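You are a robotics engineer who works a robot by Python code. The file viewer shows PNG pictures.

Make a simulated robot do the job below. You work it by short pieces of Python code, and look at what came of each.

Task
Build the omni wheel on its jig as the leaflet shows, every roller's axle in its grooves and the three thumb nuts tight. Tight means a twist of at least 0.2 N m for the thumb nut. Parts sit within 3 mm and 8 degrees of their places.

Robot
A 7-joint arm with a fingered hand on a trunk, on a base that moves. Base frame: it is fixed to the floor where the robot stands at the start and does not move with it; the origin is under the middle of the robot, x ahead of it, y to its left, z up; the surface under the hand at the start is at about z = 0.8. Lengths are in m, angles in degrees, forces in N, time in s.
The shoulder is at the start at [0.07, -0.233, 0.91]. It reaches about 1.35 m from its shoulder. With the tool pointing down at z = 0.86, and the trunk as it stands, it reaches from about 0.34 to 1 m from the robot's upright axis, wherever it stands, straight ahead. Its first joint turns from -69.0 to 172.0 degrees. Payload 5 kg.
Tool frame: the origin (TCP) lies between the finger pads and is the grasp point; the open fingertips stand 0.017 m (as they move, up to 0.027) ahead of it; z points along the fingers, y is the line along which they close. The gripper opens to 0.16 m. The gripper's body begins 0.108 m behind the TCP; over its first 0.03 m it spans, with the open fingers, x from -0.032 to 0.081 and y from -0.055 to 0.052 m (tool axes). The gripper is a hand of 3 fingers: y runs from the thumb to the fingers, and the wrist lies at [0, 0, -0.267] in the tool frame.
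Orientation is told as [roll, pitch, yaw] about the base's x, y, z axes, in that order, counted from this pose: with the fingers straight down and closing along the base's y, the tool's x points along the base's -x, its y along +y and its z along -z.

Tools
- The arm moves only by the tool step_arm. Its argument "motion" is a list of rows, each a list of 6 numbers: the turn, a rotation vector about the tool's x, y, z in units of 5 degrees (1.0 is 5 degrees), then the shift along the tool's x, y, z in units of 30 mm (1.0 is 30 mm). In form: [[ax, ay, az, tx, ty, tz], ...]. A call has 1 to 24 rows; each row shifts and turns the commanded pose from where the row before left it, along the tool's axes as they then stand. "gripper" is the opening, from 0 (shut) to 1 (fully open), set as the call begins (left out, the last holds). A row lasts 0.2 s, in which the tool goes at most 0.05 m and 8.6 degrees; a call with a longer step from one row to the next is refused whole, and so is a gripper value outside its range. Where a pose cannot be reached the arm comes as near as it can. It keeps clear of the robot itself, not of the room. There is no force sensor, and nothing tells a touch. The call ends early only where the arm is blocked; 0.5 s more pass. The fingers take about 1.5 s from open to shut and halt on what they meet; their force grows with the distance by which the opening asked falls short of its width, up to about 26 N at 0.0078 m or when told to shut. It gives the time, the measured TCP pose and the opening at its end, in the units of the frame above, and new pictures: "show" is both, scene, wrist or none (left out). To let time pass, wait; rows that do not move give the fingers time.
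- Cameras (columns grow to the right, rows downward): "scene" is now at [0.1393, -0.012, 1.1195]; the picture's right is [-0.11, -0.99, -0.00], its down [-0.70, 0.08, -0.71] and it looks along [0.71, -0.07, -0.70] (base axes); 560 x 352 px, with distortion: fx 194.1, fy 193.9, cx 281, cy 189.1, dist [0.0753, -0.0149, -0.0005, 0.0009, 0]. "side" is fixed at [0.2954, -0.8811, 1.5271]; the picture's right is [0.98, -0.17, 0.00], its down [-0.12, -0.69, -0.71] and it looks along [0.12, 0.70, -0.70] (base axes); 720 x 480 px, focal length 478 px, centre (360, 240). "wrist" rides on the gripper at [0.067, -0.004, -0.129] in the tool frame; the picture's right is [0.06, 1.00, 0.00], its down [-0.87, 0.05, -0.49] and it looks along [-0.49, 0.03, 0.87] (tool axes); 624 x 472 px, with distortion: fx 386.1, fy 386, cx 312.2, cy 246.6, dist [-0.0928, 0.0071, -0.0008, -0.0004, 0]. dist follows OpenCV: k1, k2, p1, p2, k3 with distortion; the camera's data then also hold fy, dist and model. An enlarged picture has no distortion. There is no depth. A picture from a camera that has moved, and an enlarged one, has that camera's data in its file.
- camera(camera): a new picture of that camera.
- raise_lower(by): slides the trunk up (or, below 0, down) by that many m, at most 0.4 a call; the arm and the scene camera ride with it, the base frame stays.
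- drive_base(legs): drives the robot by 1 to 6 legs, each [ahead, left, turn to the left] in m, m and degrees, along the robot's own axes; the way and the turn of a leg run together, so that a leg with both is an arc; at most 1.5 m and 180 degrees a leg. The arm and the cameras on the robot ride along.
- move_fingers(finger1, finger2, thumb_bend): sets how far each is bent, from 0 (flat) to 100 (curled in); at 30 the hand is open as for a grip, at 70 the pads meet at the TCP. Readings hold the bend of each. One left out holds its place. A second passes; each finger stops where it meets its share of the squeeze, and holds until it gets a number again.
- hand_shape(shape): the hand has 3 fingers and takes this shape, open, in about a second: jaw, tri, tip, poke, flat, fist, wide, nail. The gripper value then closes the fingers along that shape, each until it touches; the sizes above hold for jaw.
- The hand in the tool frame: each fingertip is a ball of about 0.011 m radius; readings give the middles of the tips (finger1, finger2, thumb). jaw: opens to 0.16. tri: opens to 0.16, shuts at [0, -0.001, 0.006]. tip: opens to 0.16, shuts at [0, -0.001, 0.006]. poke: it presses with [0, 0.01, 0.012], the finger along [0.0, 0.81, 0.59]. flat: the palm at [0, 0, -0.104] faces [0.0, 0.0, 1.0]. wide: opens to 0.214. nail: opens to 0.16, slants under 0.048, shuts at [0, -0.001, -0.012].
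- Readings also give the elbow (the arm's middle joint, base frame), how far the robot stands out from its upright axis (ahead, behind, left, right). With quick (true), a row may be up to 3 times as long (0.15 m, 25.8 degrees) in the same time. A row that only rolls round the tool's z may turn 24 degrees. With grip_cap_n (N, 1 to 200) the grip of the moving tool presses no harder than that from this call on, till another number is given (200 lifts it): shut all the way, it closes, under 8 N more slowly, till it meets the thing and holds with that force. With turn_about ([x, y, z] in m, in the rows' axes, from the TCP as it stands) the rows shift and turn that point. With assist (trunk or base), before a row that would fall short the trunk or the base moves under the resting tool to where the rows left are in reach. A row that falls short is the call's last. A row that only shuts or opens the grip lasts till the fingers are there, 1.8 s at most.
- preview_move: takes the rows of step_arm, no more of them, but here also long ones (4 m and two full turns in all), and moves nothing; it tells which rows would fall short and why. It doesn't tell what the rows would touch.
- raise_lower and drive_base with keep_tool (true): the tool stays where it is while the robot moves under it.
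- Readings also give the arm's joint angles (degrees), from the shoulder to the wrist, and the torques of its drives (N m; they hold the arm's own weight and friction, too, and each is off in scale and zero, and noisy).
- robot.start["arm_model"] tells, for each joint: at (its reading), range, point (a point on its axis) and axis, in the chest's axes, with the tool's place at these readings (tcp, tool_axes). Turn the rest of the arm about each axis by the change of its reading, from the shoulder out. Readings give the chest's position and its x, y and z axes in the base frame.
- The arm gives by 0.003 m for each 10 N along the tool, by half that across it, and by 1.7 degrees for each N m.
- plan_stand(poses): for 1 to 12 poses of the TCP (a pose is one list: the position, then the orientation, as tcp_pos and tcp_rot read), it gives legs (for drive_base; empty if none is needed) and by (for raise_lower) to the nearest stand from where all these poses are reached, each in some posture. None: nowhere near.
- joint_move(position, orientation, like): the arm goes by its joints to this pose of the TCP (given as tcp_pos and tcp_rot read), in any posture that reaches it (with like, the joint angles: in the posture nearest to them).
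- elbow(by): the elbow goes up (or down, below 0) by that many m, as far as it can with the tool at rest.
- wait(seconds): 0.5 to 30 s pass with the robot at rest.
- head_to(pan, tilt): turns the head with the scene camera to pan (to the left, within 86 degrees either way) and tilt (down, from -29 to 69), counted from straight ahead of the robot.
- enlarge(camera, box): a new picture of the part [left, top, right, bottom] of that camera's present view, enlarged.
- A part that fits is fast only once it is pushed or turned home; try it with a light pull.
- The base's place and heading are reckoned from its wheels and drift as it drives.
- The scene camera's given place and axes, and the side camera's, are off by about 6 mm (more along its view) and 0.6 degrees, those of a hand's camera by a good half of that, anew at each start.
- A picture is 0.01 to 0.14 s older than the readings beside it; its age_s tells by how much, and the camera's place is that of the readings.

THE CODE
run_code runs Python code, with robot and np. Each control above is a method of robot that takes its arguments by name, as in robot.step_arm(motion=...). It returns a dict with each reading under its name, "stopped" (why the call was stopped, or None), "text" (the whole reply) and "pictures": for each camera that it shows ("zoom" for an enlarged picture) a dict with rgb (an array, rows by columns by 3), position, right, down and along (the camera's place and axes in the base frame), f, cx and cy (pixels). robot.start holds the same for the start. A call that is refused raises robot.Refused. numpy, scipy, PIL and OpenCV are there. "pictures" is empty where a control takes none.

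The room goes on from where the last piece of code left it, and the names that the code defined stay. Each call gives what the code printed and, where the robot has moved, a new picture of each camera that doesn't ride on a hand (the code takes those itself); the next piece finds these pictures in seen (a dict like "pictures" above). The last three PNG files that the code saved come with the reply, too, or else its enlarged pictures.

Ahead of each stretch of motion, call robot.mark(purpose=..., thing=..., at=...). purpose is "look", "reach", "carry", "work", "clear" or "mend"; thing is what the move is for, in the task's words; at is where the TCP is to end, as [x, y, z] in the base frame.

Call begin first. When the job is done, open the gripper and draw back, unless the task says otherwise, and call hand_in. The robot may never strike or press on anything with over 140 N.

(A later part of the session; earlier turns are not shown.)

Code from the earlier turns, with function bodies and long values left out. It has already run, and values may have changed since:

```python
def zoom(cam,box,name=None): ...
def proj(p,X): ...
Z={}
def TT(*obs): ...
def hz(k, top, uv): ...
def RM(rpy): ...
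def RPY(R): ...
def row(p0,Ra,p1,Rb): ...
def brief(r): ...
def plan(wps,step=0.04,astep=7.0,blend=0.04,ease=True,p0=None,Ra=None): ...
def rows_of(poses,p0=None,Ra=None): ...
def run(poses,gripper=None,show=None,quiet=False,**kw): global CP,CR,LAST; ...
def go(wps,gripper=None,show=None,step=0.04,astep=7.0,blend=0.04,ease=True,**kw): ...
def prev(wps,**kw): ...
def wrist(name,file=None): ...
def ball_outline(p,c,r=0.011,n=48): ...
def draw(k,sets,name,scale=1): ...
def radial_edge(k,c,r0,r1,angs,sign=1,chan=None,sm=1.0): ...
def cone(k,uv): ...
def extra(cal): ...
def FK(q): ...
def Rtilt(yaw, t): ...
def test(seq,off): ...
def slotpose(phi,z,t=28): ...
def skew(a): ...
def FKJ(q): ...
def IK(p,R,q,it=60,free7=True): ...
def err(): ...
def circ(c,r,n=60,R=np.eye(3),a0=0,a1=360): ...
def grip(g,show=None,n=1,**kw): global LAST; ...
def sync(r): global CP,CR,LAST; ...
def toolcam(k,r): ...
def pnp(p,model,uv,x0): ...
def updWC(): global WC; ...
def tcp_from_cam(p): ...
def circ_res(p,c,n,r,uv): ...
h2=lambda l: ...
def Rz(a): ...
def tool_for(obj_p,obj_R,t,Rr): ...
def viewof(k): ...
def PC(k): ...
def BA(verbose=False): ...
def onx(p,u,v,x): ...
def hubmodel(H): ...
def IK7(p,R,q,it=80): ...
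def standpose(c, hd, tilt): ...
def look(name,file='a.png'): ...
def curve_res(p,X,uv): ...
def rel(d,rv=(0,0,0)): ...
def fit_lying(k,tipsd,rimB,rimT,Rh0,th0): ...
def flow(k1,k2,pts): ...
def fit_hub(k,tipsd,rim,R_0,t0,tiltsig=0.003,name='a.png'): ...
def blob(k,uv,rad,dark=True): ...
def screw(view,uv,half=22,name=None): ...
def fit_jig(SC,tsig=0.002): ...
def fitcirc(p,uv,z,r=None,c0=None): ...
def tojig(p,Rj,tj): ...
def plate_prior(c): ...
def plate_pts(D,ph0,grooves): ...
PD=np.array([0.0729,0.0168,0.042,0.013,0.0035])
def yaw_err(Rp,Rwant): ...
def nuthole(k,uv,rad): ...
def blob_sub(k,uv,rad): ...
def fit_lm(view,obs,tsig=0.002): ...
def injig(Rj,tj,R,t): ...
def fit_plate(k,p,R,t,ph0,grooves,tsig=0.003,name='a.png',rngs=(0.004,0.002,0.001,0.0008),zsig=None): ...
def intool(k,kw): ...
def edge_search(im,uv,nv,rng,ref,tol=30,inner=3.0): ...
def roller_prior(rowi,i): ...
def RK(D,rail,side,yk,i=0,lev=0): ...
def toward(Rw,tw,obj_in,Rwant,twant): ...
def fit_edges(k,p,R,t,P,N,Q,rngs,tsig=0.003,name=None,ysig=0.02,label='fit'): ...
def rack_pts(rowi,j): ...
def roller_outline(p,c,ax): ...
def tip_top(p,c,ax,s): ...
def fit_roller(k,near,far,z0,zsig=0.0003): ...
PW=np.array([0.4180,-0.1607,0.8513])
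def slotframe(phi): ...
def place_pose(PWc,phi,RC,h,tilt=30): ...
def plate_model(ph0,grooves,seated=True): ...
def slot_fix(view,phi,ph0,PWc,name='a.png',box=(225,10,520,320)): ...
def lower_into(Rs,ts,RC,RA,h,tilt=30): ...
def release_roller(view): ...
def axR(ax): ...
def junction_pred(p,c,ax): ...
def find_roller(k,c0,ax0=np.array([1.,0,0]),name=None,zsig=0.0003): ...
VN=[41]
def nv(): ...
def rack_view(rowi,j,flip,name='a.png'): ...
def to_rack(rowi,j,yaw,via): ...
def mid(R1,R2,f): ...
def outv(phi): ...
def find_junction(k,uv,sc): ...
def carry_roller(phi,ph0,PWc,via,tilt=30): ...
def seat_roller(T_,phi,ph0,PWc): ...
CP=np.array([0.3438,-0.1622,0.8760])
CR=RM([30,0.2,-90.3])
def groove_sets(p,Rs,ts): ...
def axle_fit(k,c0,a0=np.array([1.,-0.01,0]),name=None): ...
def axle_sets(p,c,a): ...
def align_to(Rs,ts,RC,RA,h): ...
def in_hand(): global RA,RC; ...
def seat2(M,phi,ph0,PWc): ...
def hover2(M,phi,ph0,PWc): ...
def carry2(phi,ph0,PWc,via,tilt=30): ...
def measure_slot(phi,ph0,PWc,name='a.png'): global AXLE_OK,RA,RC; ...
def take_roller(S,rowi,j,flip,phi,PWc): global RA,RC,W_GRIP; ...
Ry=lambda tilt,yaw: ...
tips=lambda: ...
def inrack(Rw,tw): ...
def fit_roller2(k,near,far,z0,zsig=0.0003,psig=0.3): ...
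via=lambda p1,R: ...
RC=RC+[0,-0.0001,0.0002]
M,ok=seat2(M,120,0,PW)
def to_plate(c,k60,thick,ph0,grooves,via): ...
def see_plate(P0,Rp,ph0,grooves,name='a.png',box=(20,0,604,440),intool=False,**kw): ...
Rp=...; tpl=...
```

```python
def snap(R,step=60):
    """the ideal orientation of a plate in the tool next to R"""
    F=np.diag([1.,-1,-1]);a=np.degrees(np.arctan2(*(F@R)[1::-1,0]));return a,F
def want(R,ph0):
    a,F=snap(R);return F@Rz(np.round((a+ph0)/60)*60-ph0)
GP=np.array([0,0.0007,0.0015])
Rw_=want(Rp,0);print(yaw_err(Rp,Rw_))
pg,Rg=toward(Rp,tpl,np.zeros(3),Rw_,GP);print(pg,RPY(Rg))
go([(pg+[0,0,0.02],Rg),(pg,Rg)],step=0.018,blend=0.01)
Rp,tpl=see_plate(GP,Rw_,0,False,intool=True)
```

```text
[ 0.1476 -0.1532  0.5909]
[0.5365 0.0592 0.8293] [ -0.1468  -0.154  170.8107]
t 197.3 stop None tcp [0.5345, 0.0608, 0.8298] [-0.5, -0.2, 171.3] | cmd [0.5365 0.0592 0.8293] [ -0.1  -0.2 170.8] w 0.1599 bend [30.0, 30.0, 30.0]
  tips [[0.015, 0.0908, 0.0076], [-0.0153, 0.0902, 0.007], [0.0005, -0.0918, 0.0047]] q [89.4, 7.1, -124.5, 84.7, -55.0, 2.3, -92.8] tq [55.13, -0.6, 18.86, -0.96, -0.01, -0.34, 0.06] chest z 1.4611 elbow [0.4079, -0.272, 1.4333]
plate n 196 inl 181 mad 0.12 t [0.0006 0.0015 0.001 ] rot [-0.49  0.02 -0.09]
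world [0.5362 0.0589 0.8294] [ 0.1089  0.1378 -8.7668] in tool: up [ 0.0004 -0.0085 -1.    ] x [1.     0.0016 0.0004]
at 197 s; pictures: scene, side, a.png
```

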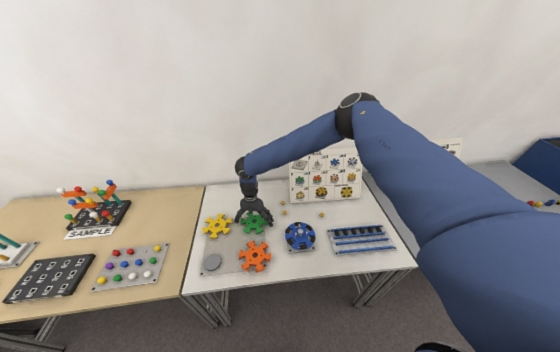

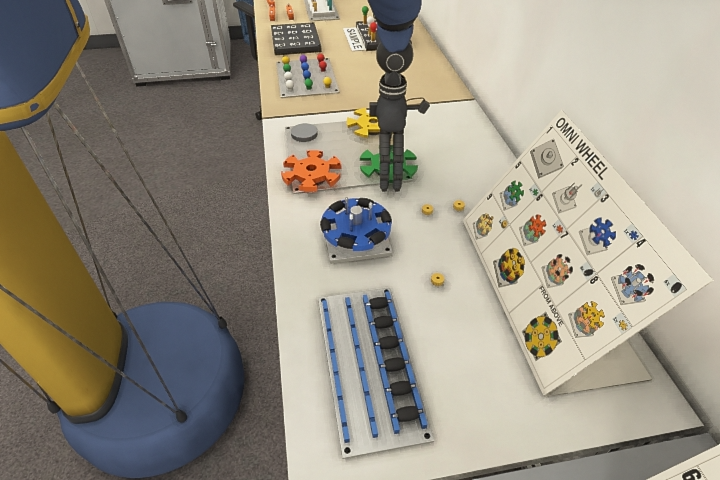

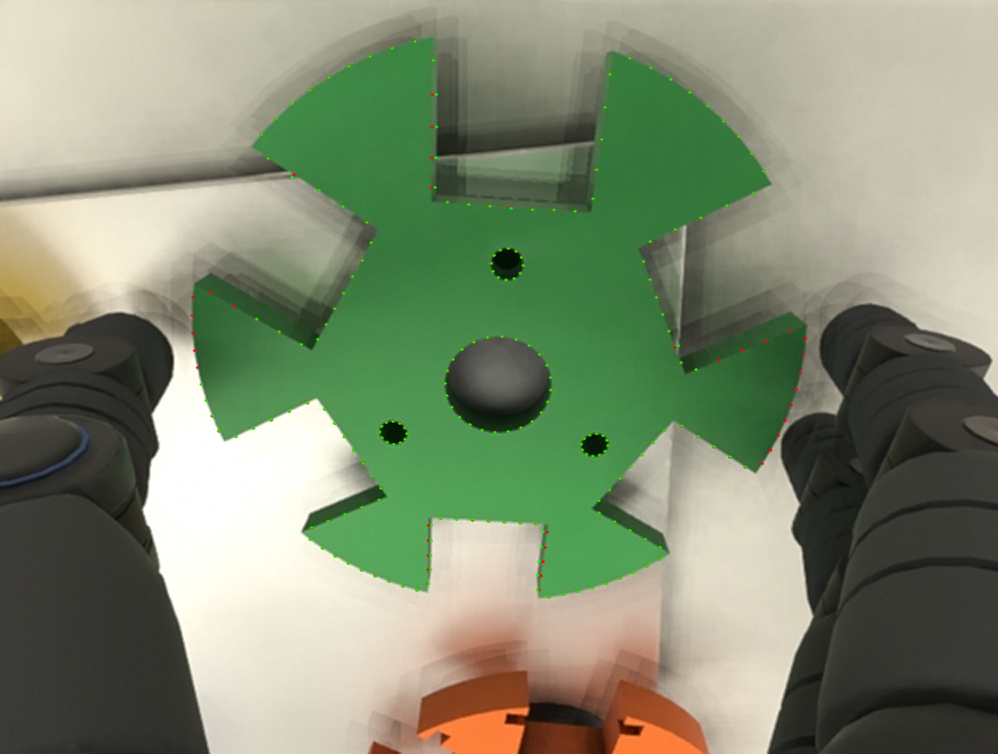

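```python
r=grip(0,grip_cap_n=12)
robot.mark(purpose='carry',thing='green plate',at=[float(PW[0]),float(PW[1]),float(PW[2]+0.011)])
go([(CP+[0,0,0.022],CR)],step=0.008)
Rp,tpl=see_plate(tpl,Rp,0,False,intool=True,tsig=0.01)
```

```text
t 198.6 stop None tcp [0.5357, 0.0591, 0.8312] [-0.6, -0.1, 171.3] | cmd [0.5365 0.0592 0.8293] [ -0.1  -0.2 170.8] w 0.142 bend [35.0, 35.0, 34.0]
  tips [[0.0148, 0.0801, 0.007], [-0.015, 0.0798, 0.0074], [-0.0001, -0.0821, 0.0061]] q [89.4, 7.2, -124.5, 84.8, -55.0, 2.2, -92.8] tq [55.33, 0.54, 18.13, 0.19, -0.05, -0.28, -0.16] chest z 1.4611 elbow [0.4107, -0.2727, 1.4361]
t 199.7 stop None tcp [0.5364, 0.0596, 0.8517] [-0.6, 0.0, 171.3] | cmd [0.5365 0.0592 0.8513] [ -0.1  -0.2 170.8] w 0.1403 bend [35.0, 36.0, 35.0]
  tips [[0.0148, 0.0801, 0.007], [-0.0153, 0.079, 0.0069], [0.0004, -0.0824, 0.0056]] q [90.9, 7.8, -123.7, 86.3, -56.0, 2.7, -92.1] tq [54.94, -1.98, 18.64, -2.66, -0.06, -0.4, 0.02] chest z 1.4611 elbow [0.4061, -0.2815, 1.4498]
plate n 194 inl 179 mad 0.09 t [0.0005 0.0002 0.0016] rot [-0.37  0.04  0.04]
world [0.5356 0.0599 0.8522] [-0.2848  0.0956 -8.7656] in tool: up [ 0.0011 -0.015  -0.9999] x [1.     0.0009 0.0011]
at 200 s; pictures: scene, side, a.png
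```

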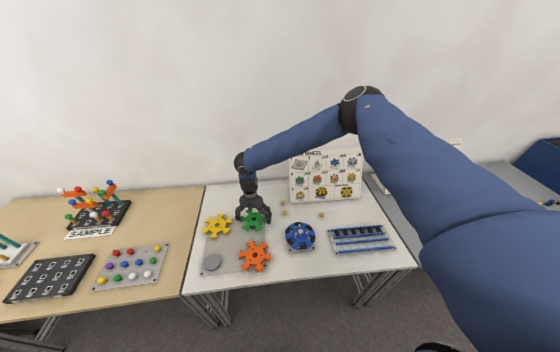

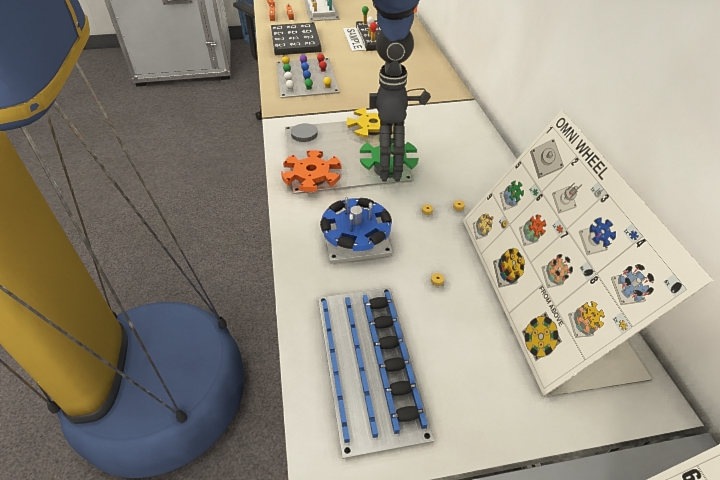

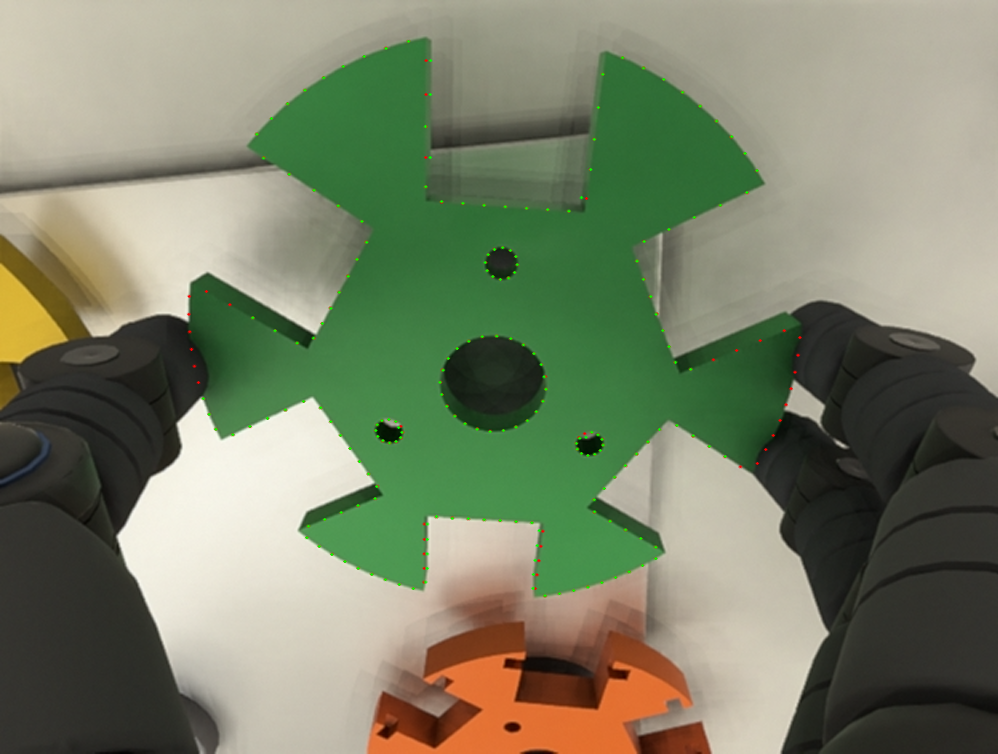

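```python
p1,R1_=tool_for([PW[0]-0.0003,PW[1]-0.0002,0.9105],Rz(0.5),tpl,Rp);print(p1,RPY(R1_))
wps=[(CP+[-0.012,-0.025,0.055],mid(CR,R1_,0.15)),(p1+[0.015,0.03,0.018],mid(CR,R1_,0.9)),(p1+[0,0,0.008],R1_),(p1,R1_)]
r=prev(wps,step=0.035,blend=0.04);assert 'every row' in r['text']
go(wps,step=0.035,blend=0.04)
Rp,tpl=see_plate(tpl,Rp,0,False,intool=True,tsig=0.01,name=None);v='w%d'%VN[0]
Z[v+'_h']=zoom('wrist',[200,0,440,320],'a.png')
Z['side_g1']=zoom('side',[305,160,410,265],'b.png')
```

```text
[ 0.4172 -0.1607  0.9121] [  -0.8622    0.0638 -179.4474]
10 every row is in reach
fingertips at the last pose, as now bent (base frame): [[0.433, -0.24, 0.904], [0.403, -0.239, 0.904], [0.416, -0.078, 0.909]]
t 202.1 stop None tcp [0.4185, -0.1603, 0.9131] [-1.2, 0.3, -179.5] | cmd [ 0.4172 -0.1607  0.9121] [  -0.9    0.1 -179.4] w 0.1403 bend [35.0, 36.0, 35.0]
  tips [[0.0148, 0.0801, 0.007], [-0.0153, 0.079, 0.0069], [0.0004, -0.0824, 0.0056]] q [97.6, 33.4, -125.4, 115.0, -57.8, -7.1, -102.9] tq [47.3, -1.67, 19.5, 1.97, -0.15, -0.4, 0.02] chest z 1.4568 elbow [0.3317, -0.5162, 1.4989]
plate n 194 inl 172 mad 0.14 t [0.0005 0.0002 0.0016] rot [-0.01  0.03  0.01]
world [ 0.4167 -0.1592  0.9122] [ 0.2845 -0.1911  0.3925] in tool: up [ 0.0017 -0.0152 -0.9999] x [1.     0.0007 0.0017]
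at 202 s; pictures: scene, side, a.png, b.png
```

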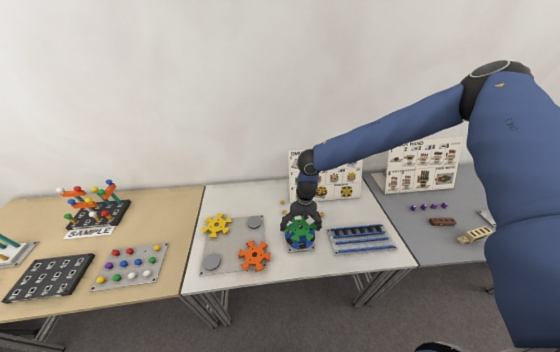

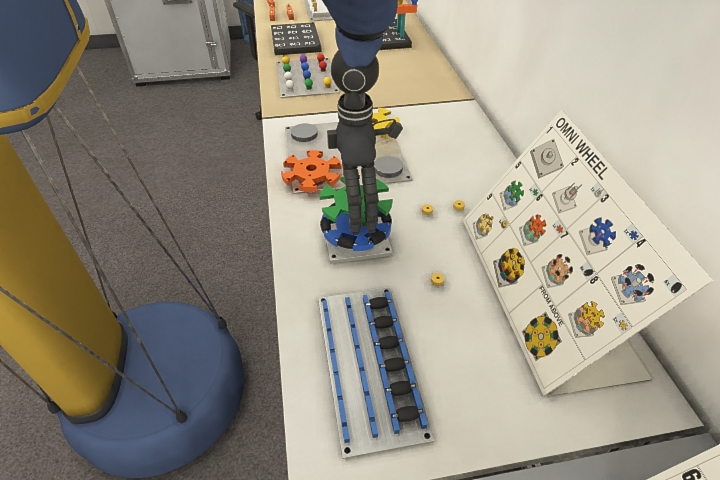

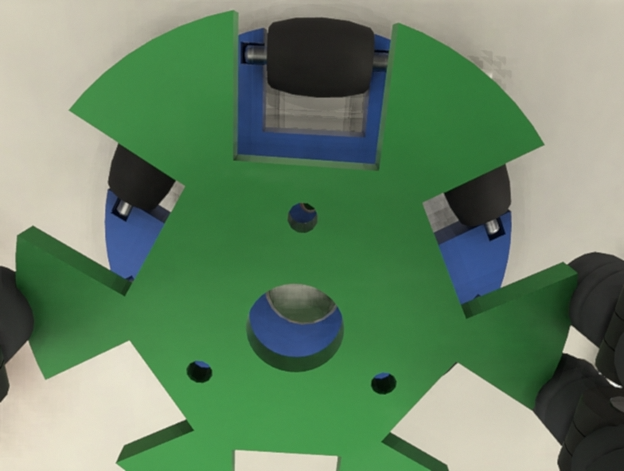

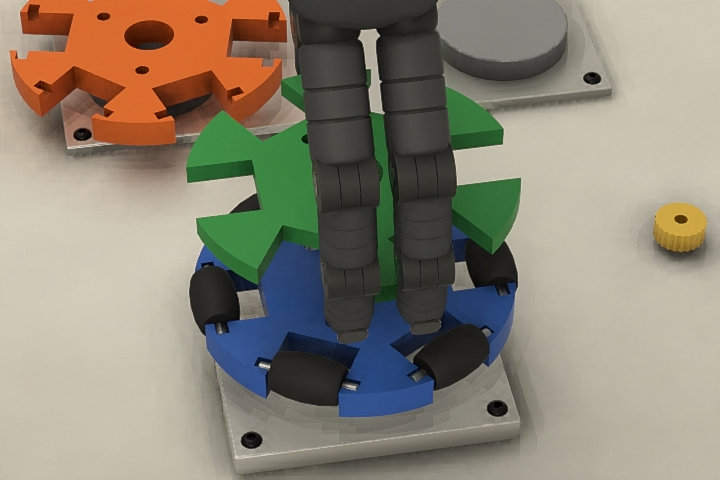

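```python
print(PD)
def solid(X,ph0,m=0.0):
    """is the point X (plate frame, xy) on the plate, bore and holes ignored"""
    r=np.linalg.norm(X[:,:2],axis=1);s=r<0.0729+m
    for k in range(6):
        Y=X@Rz(ph0+60*k);s&=~((Y[:,0]>SLOT_R+m)&(np.abs(Y[:,1])<0.0168-m))
    return s
P_,N_,T_=plate_pts(PD,0,False);SLOT_R=P_[(np.abs(P_[:,1])<0.012)&(P_[:,0]>0.04),0].min();print(SLOT_R)
def visible(p,X,Rh,th,thick,ph0h,m=0.0015):
    o=Rh.T@(p['position']-th);Y=(X-th)@Rh;ok=np.ones(len(X),bool)
    for z in (0,-thick):
        I=o+(Y-o)*((z-o[2])/(Y[:,2]-o[2]))[:,None];ok&=~solid(I,ph0h,m)
    uv=proj(p,X);H,W=p['rgb'].shape[:2]
    return ok&(uv[:,0]>8)&(uv[:,1]>8)&(uv[:,0]<W-8)&(uv[:,1]<H-8)
def dense(P,N,T=None):
    return P,N
def under_fit(k,view,Rh,th,thick,ph0h,PWl,ph0l,grooves,name='a.png',yaw=0.8):
    p=toolcam(k,None);tp,tR=tcp_from_cam(Z[view]);R=tR.T@Rz(yaw);t=tR.T@(PWl-tp)
    P,N,Q=plate_model(ph0l,grooves)
    # more points along the outline
    P=list(P);N=list(N)
    for j in range(6):
        Rk=Rz(ph0l+60*j)
        for a in np.arange(14.5,45.6,1.5): u=Rk@Rz(a)@[1,0,0];P.append(u*0.0729);N.append(u)
    P,N=np.array(P),np.array(N);ok=visible(p,P@R.T+t,Rh,th,thick,ph0h)
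    g=np.mgrid[-0.072:0.072:0.002,-0.072:0.072:0.002].reshape(2,-1).T;Q=np.c_[g,np.zeros(len(g))];Q=Q[solid(Q,ph0l,-0.003)];Q=Q[visible(p,Q@R.T+t,Rh,th,thick,ph0h)]
    Rl,tl,n=fit_edges(k,p,R,t,P[ok],N[ok],Q,(0.003,0.0015,0.0008),name=name,ysig=0.02,label='below')
    d=Rl.T@(th-tl);print('held plate over the one below',d,'turn',yaw_err(Rl.T@Rh,np.eye(3)).round(2),'| world below',tp+tR@tl)
    return Rl,tl,n
Rl,tl,n=under_fit(v+'_h',v,Rp,tpl,0.009,0,PW,0,True)
```

```text
[0.0729 0.0168 0.042  0.013  0.0035]
0.042
below n 85 inl 81 mad 0.12 t [-0.      0.0042  0.0618] rot [0.04 0.03 0.52]
held plate over the one below [0.0002 0.0028 0.0603] turn [ 0.24 -0.22 -0.93] | world below [ 0.4165 -0.1619  0.852 ]
at 202 s; pictures: a.png
```

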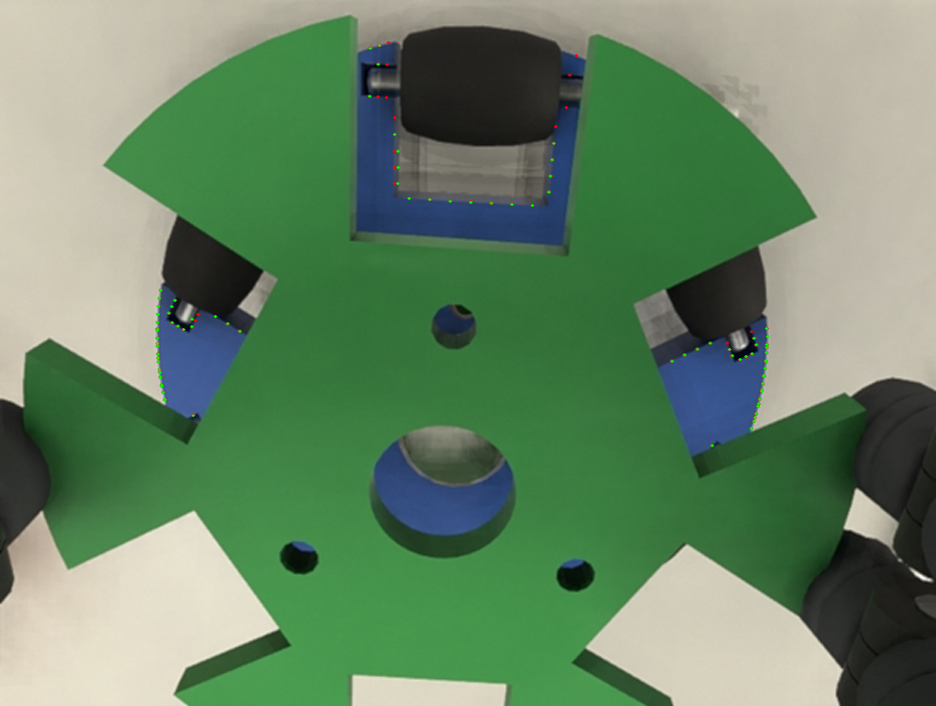

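```python
def over(Rl,tl,Rh,th,h,dyaw=0,off=(0,0)):
    dR=Rl@Rz(dyaw)@Rh.T
    return CP+CR@(tl+Rl@[off[0],off[1],h]-dR@th),CR@dR
pg,Rg=over(Rl,tl,Rp,tpl,0.0545,-0.5)
go([(pg+[0,0,0.003],Rg),(pg,Rg)],step=0.003,blend=0.001)
Rp,tpl=see_plate(tpl,Rp,0,False,intool=True,tsig=0.01,name=None);v='w%d'%VN[0]
Z[v+'_h']=zoom('wrist',[200,0,440,320]);Rl,tl,n=under_fit(v+'_h',v,Rp,tpl,0.009,0,PW,0,True,name=None)
k=v+'_c';Z[k]=zoom('wrist',[225,135,395,290]);p=toolcam(k,None)
def stud_sets(p,Rl,tl,hs,hp,dyaw=-0.5):
    return proj(p,np.vstack([circ(tl+Rl@Rz(dyaw+120*i)@[0.03,0,hs],0.002,12,Rl) for i in range(3)]+[circ(tl+Rl@[0,0,hp],0.012,40,Rl)]))
draw(k,[stud_sets(p,Rl,tl,0.0435,0.0305)],'a.png',1.6)
```

```text
t 203.3 stop None tcp [0.4176, -0.1624, 0.9062] [-0.8, 0.1, -179.1] | cmd [ 0.4171 -0.1635  0.9063] [  -0.6   -0.2 -179. ] w 0.1403 bend [35.0, 36.0, 35.0]
  tips [[0.0148, 0.0801, 0.007], [-0.0153, 0.079, 0.0069], [0.0004, -0.0824, 0.0056]] q [97.1, 33.2, -125.7, 114.6, -57.8, -7.3, -103.6] tq [48.27, -1.32, 19.23, 1.6, 0.05, -0.36, -0.07] chest z 1.4568 elbow [0.333, -0.5186, 1.494]
plate n 195 inl 173 mad 0.13 t [0.0005 0.0002 0.0016] rot [ 0.02 -0.07 -0.  ]
world [ 0.416  -0.1623  0.9055] [-0.0422 -0.1027  0.9921] in tool: up [ 0.0004 -0.0149 -0.9999] x [1.     0.0007 0.0004]
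below n 74 inl 73 mad 0.14 t [0.001  0.0005 0.0555] rot [ 0.01 -0.01  0.67]
held plate over the one below [-0.0006 -0.0004  0.0539] turn [-0.05 -0.09 -0.48] | world below [ 0.4167 -0.1619  0.8515]
at 203 s; pictures: scene, side, a.png
```

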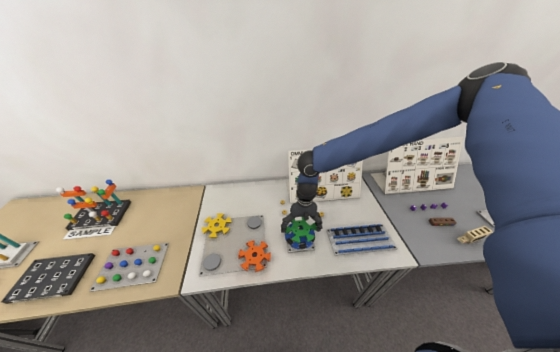

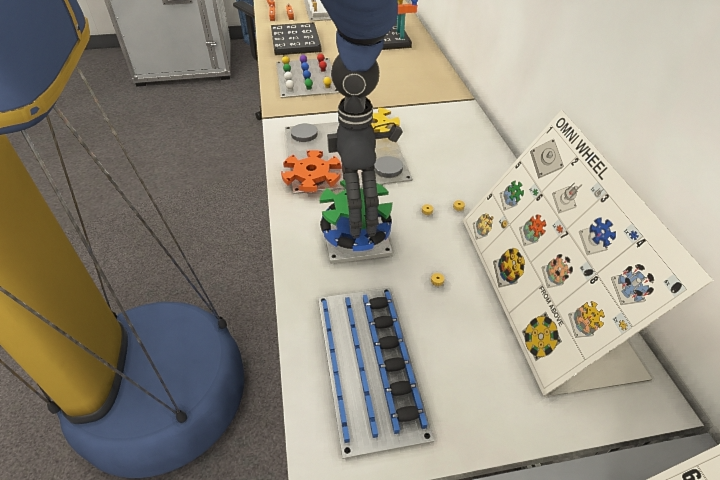

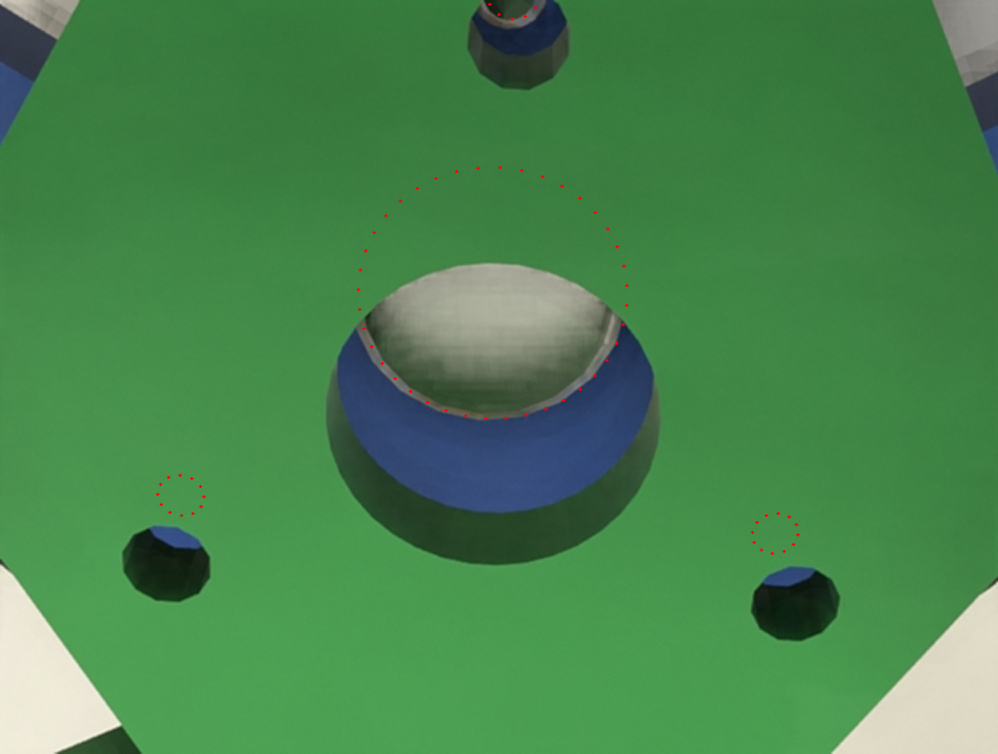

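```python
pg,Rg=over(Rl,tl,Rp,tpl,0.043,-0.5)
go([(pg+[0,0,0.0105],Rg),(pg,Rg)],step=0.003,blend=0.0005)
Rp0,tp0=Rp.copy(),tpl.copy()
Rp,tpl=see_plate(tpl,Rp,0,False,intool=True,tsig=0.01,name=None);v='w%d'%VN[0]
Z[v+'_h']=zoom('wrist',[200,0,440,320]);Rl,tl,n=under_fit(v+'_h',v,Rp,tpl,0.009,0,PW,0,True,name='a.png')
```

```text
t 204.7 stop None tcp [0.4188, -0.1639, 0.8952] [-0.8, 0.1, -179.1] | cmd [ 0.4176 -0.1631  0.8954] [  -0.7   -0.2 -179. ] w 0.1402 bend [36.0, 36.0, 35.0]
  tips [[0.015, 0.0792, 0.0068], [-0.0153, 0.079, 0.0069], [0.0004, -0.0824, 0.0056]] q [94.3, 34.1, -122.8, 113.6, -59.9, -8.6, -104.8] tq [46.76, -0.59, 18.37, 1.34, -0.04, -0.83, 0.02] chest z 1.457 elbow [0.329, -0.5231, 1.4716]
plate n 195 inl 157 mad 0.18 t [0.0004 0.0001 0.0015] rot [ 0.04  0.27 -0.02]
world [ 0.4171 -0.1625  0.8942] [-0.0469  0.2622  0.9581] in tool: up [ 0.0052 -0.0142 -0.9999] x [1.     0.0011 0.0052]
below n 47 inl 47 mad 0.1 t [-0.0004  0.0009  0.0452] rot [0.03 0.   0.83]
held plate over the one below [0.0008 0.0003 0.0437] turn [-0.07  0.26 -0.68] | world below [ 0.4163 -0.1628  0.8505]
at 205 s; pictures: scene, side, a.png
```

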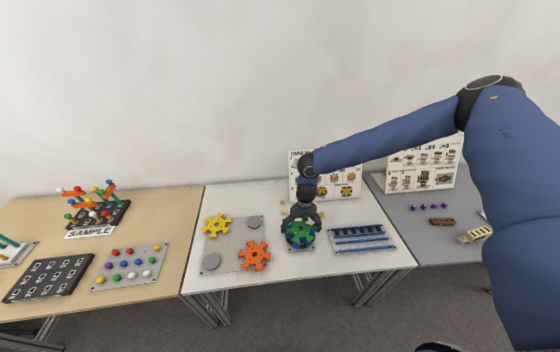

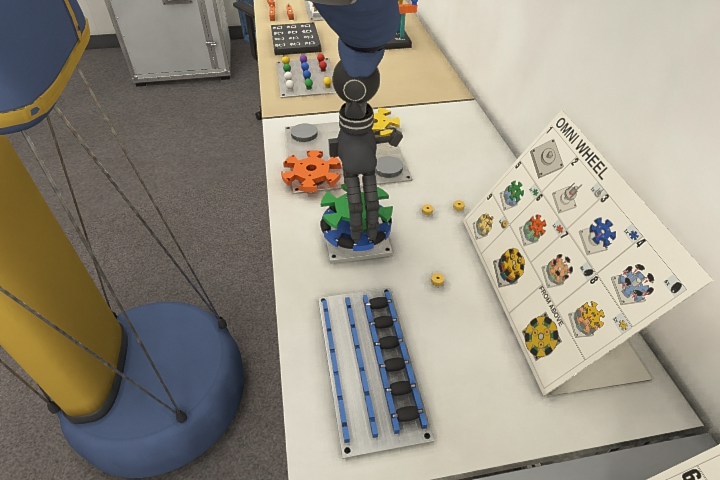

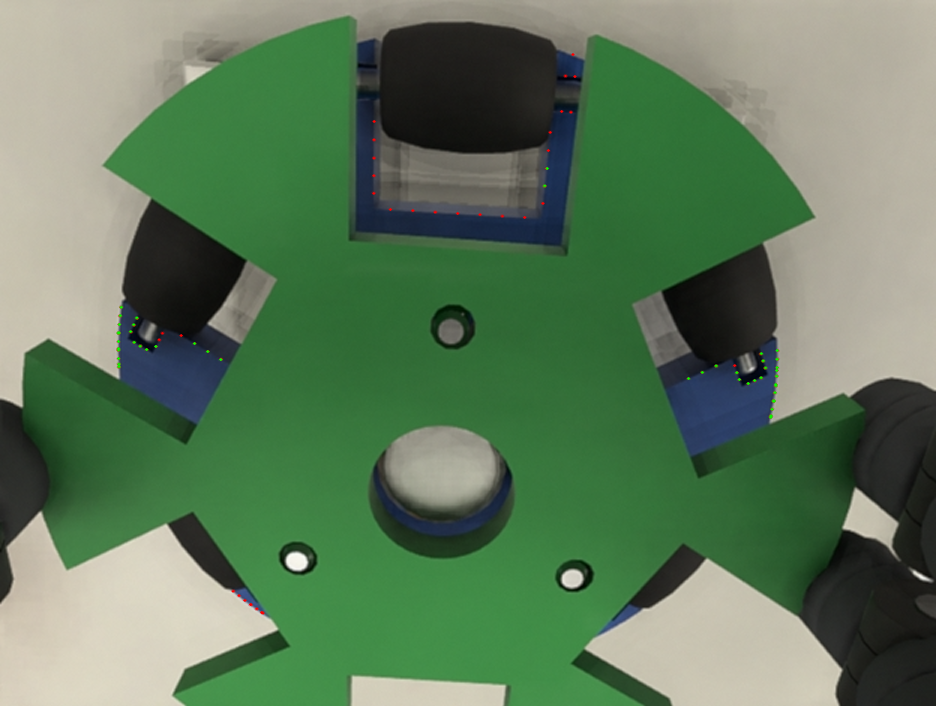

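```python
pg,Rg=over(Rl,tl,Rp,tpl,0.0205,-0.15)
go([(pg+[0,0,0.02],Rg),(pg,Rg)],step=0.005,blend=0.001)
Rp,tpl=see_plate(tpl,Rp,0,False,intool=True,tsig=0.01,name=None);v='w%d'%VN[0]
Z[v+'_h']=zoom('wrist',[170,0,470,400]);Rl,tl,n=under_fit(v+'_h',v,Rp,tpl,0.009,0,PW,0,True,name='a.png')
Z['side_g2']=zoom('side',[310,180,400,270],'b.png')
```

```text
t 206.2 stop None tcp [0.4164, -0.1631, 0.8736] [-0.8, 0.0, -178.5] | cmd [ 0.4168 -0.1635  0.8721] [  -0.7    0.  -178.5] w 0.1398 bend [36.0, 36.0, 35.0]
  tips [[0.015, 0.0792, 0.0068], [-0.0153, 0.079, 0.0069], [0.0004, -0.0824, 0.0056]] q [92.4, 33.8, -123.3, 112.3, -58.6, -9.8, -106.4] tq [46.08, -0.5, 18.54, 3.15, -0.4, -0.29, 0.0] chest z 1.457 elbow [0.3327, -0.5203, 1.4561]
plate n 161 inl 146 mad 0.22 t [ 0.0005 -0.0001  0.0014] rot [-0.03 -0.19  0.01]
world [ 0.4163 -0.1626  0.8722] [-0.0454  0.0422  1.4289] in tool: up [ 0.0019 -0.0147 -0.9999] x [1.     0.0009 0.0019]
below n 2 inl 2 mad 0.0 t [-0.0742  0.0149  0.1128] rot [-0. -0.  0.]
held plate over the one below [0.0743 0.0143 0.1117] turn [-0.05  0.04  0.63] | world below [ 0.3422 -0.1779  0.7605]
at 206 s; pictures: scene, side, a.png, b.png
```

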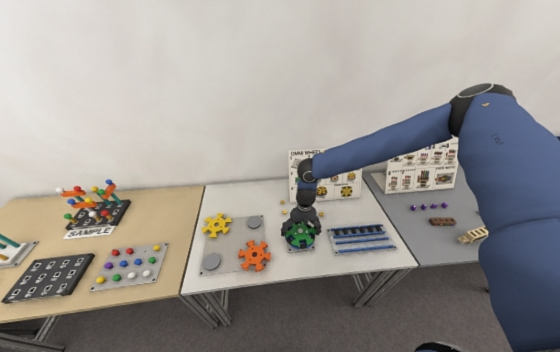

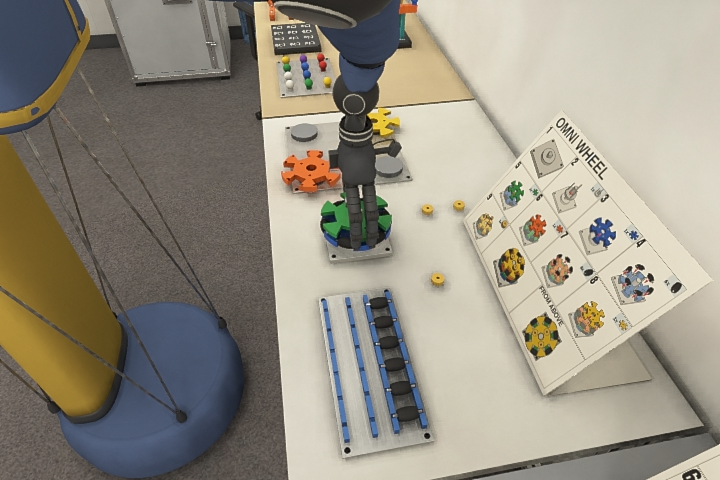

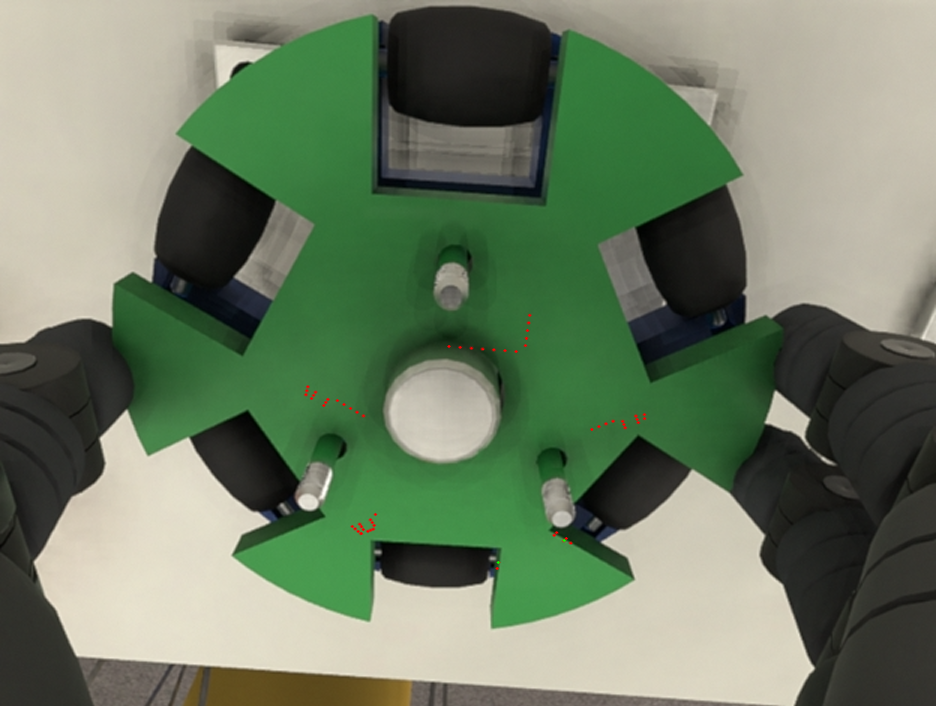

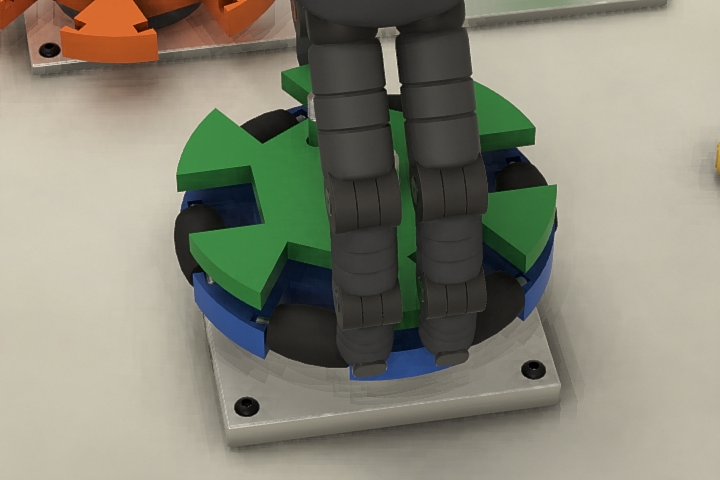

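```python
go([(CP+[0,0.0003,-0.0103],CR)],step=0.003)
Rp,tpl=see_plate(tpl,Rp,0,False,intool=True,tsig=0.01,name='a.png');v='w%d'%VN[0]
Z['side_g3']=zoom('side',[310,180,400,270],'b.png')
```

```text
t 207.5 stop None tcp [0.4176, -0.1628, 0.8625] [-0.8, 0.0, -178.5] | cmd [ 0.4168 -0.1632  0.8618] [  -0.7    0.  -178.5] w 0.1399 bend [36.0, 36.0, 35.0]
  tips [[0.015, 0.0792, 0.0068], [-0.0153, 0.079, 0.0069], [0.0004, -0.0824, 0.0056]] q [91.5, 33.5, -123.5, 111.6, -58.2, -10.3, -106.8] tq [47.72, 0.31, 19.44, 3.36, 0.27, -0.1, 0.14] chest z 1.4569 elbow [0.3341, -0.5179, 1.4493]
plate n 163 inl 144 mad 0.2 t [0.0004 0.     0.0015] rot [ 0.03  0.06 -0.01]
world [ 0.4159 -0.1636  0.8622] [-0.0724  0.1967  1.3742] in tool: up [ 0.003  -0.0143 -0.9999] x [1.     0.0011 0.003 ]
at 208 s; pictures: scene, side, a.png, b.png
```

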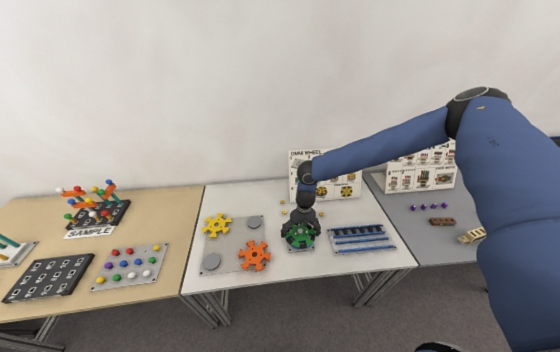

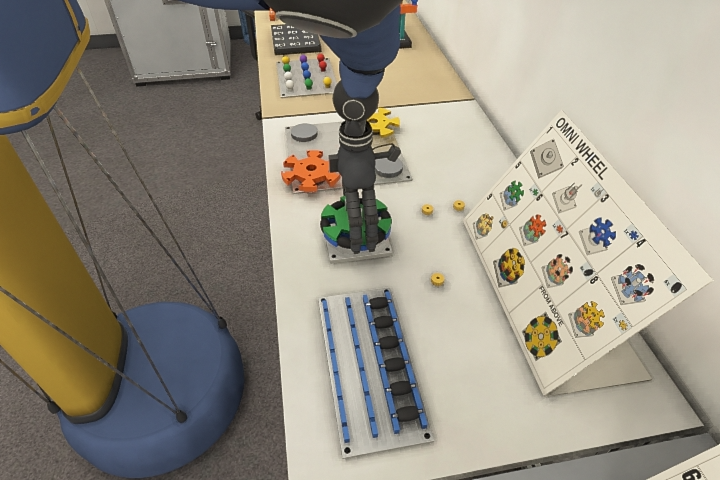

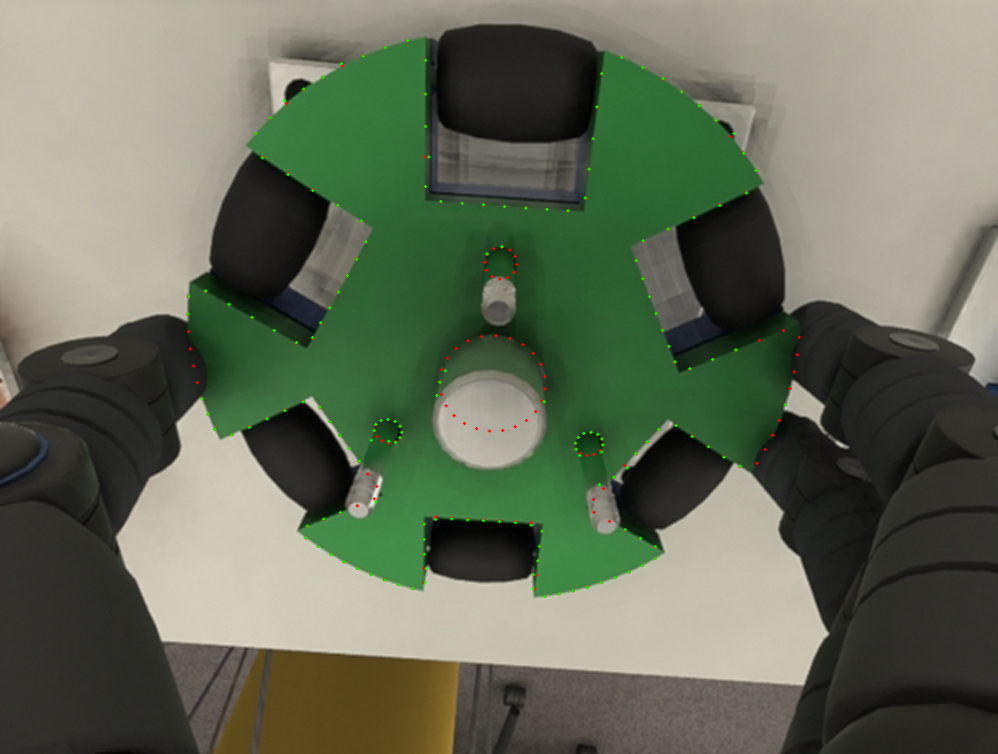

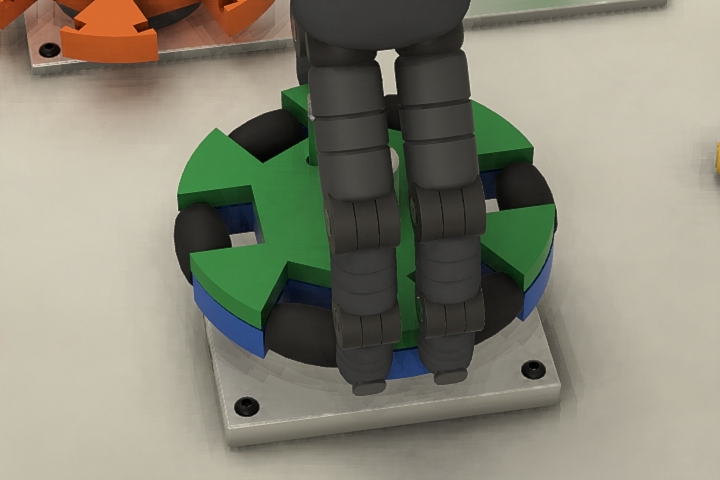

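```python
robot.mark(purpose='clear',thing='green plate',at=[float(x) for x in CP+[0,0,0.06]])
r=grip(1.0,n=2)
Rp,tpl=see_plate(tpl+[0,0,0.001],Rp,0,False,intool=True,tsig=0.01,name=None)
Z['side_g4']=zoom('side',[310,180,400,270],'b.png')
```

```text
t 209.0 stop None tcp [0.4177, -0.164, 0.862] [-0.8, 0.0, -178.5] | cmd [ 0.4168 -0.1632  0.8618] [  -0.7    0.  -178.5] w 0.16 bend [30.0, 30.0, 30.0]
  tips [[0.0153, 0.09, 0.0068], [-0.0151, 0.0894, 0.0067], [0.0006, -0.0924, 0.0052]] q [91.5, 33.6, -123.5, 111.6, -58.1, -10.3, -106.9] tq [46.05, -0.62, 18.64, 2.21, 0.11, -0.47, -0.05] chest z 1.457 elbow [0.3346, -0.5164, 1.449]
plate n 175 inl 163 mad 0.17 t [ 0.0006 -0.0006  0.0023] rot [-0.03 -0.01  0.02]
world [ 0.4166 -0.1621  0.8608] [-0.029   0.1873  1.4963] in tool: up [ 0.0028 -0.0148 -0.9999] x [1.     0.0007 0.0028]
at 209 s; pictures: scene, side, b.png
```

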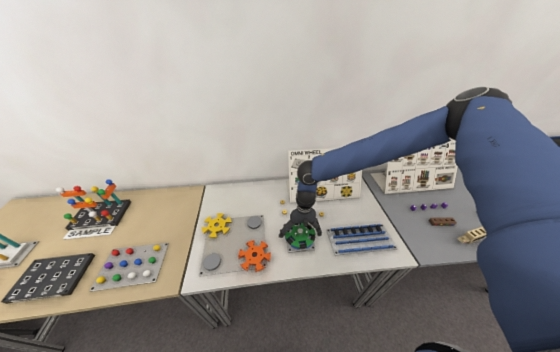

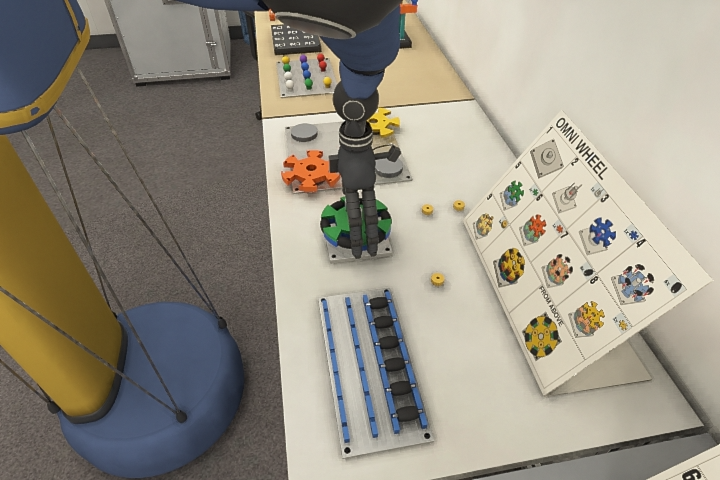

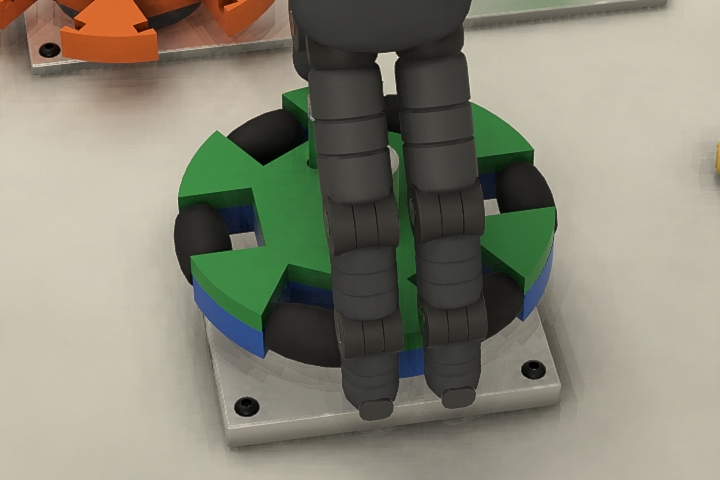

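```python
PG=np.array([0.4170,-0.1618,0.8604])
Rp,tpl=to_plate('o',3,0.0144,30,True,lambda pg,Rg:[(CP+[0,0,0.068],CR),(np.array([0.365,-0.02,0.93]),mid(CR,Rg,0.7)),(pg+[0.002,-0.005,0.08],Rg)])
Z['side_g5']=zoom('side',[310,180,400,270],'b.png')
```

```text
8 every row is in reach
fingertips at the last pose, as now bent (base frame): [[0.34, -0.032, 0.878], [0.31, -0.026, 0.878], [0.364, 0.149, 0.88]]
t 211.1 stop None tcp [0.345, 0.058, 0.8856] [-0.2, -0.1, 167.5] | cmd [0.3455 0.0591 0.8842] [  0.    0.  167.2] w 0.16 bend [30.0, 30.0, 30.0]
  tips [[0.0153, 0.09, 0.0068], [-0.0151, 0.0894, 0.0067], [0.0006, -0.0924, 0.0052]] q [88.6, 12.3, -116.2, 111.9, -65.7, -11.2, -69.9] tq [47.2, -1.29, 20.14, 4.71, -0.11, -0.39, -0.04] chest z 1.4569 elbow [0.404, -0.3168, 1.4277]
plate n 206 inl 196 mad 0.15 t [0.0012 0.0004 0.0503] rot [ 0.08  0.08 -0.03]
world [0.3455 0.0582 0.8343] [ 0.0812  0.0752 17.2136] in tool: up [ 0.0026 -0.002  -1.    ] x [ 0.8686 -0.4954  0.0032]
at 211 s; pictures: scene, side, a.png, b.png
```

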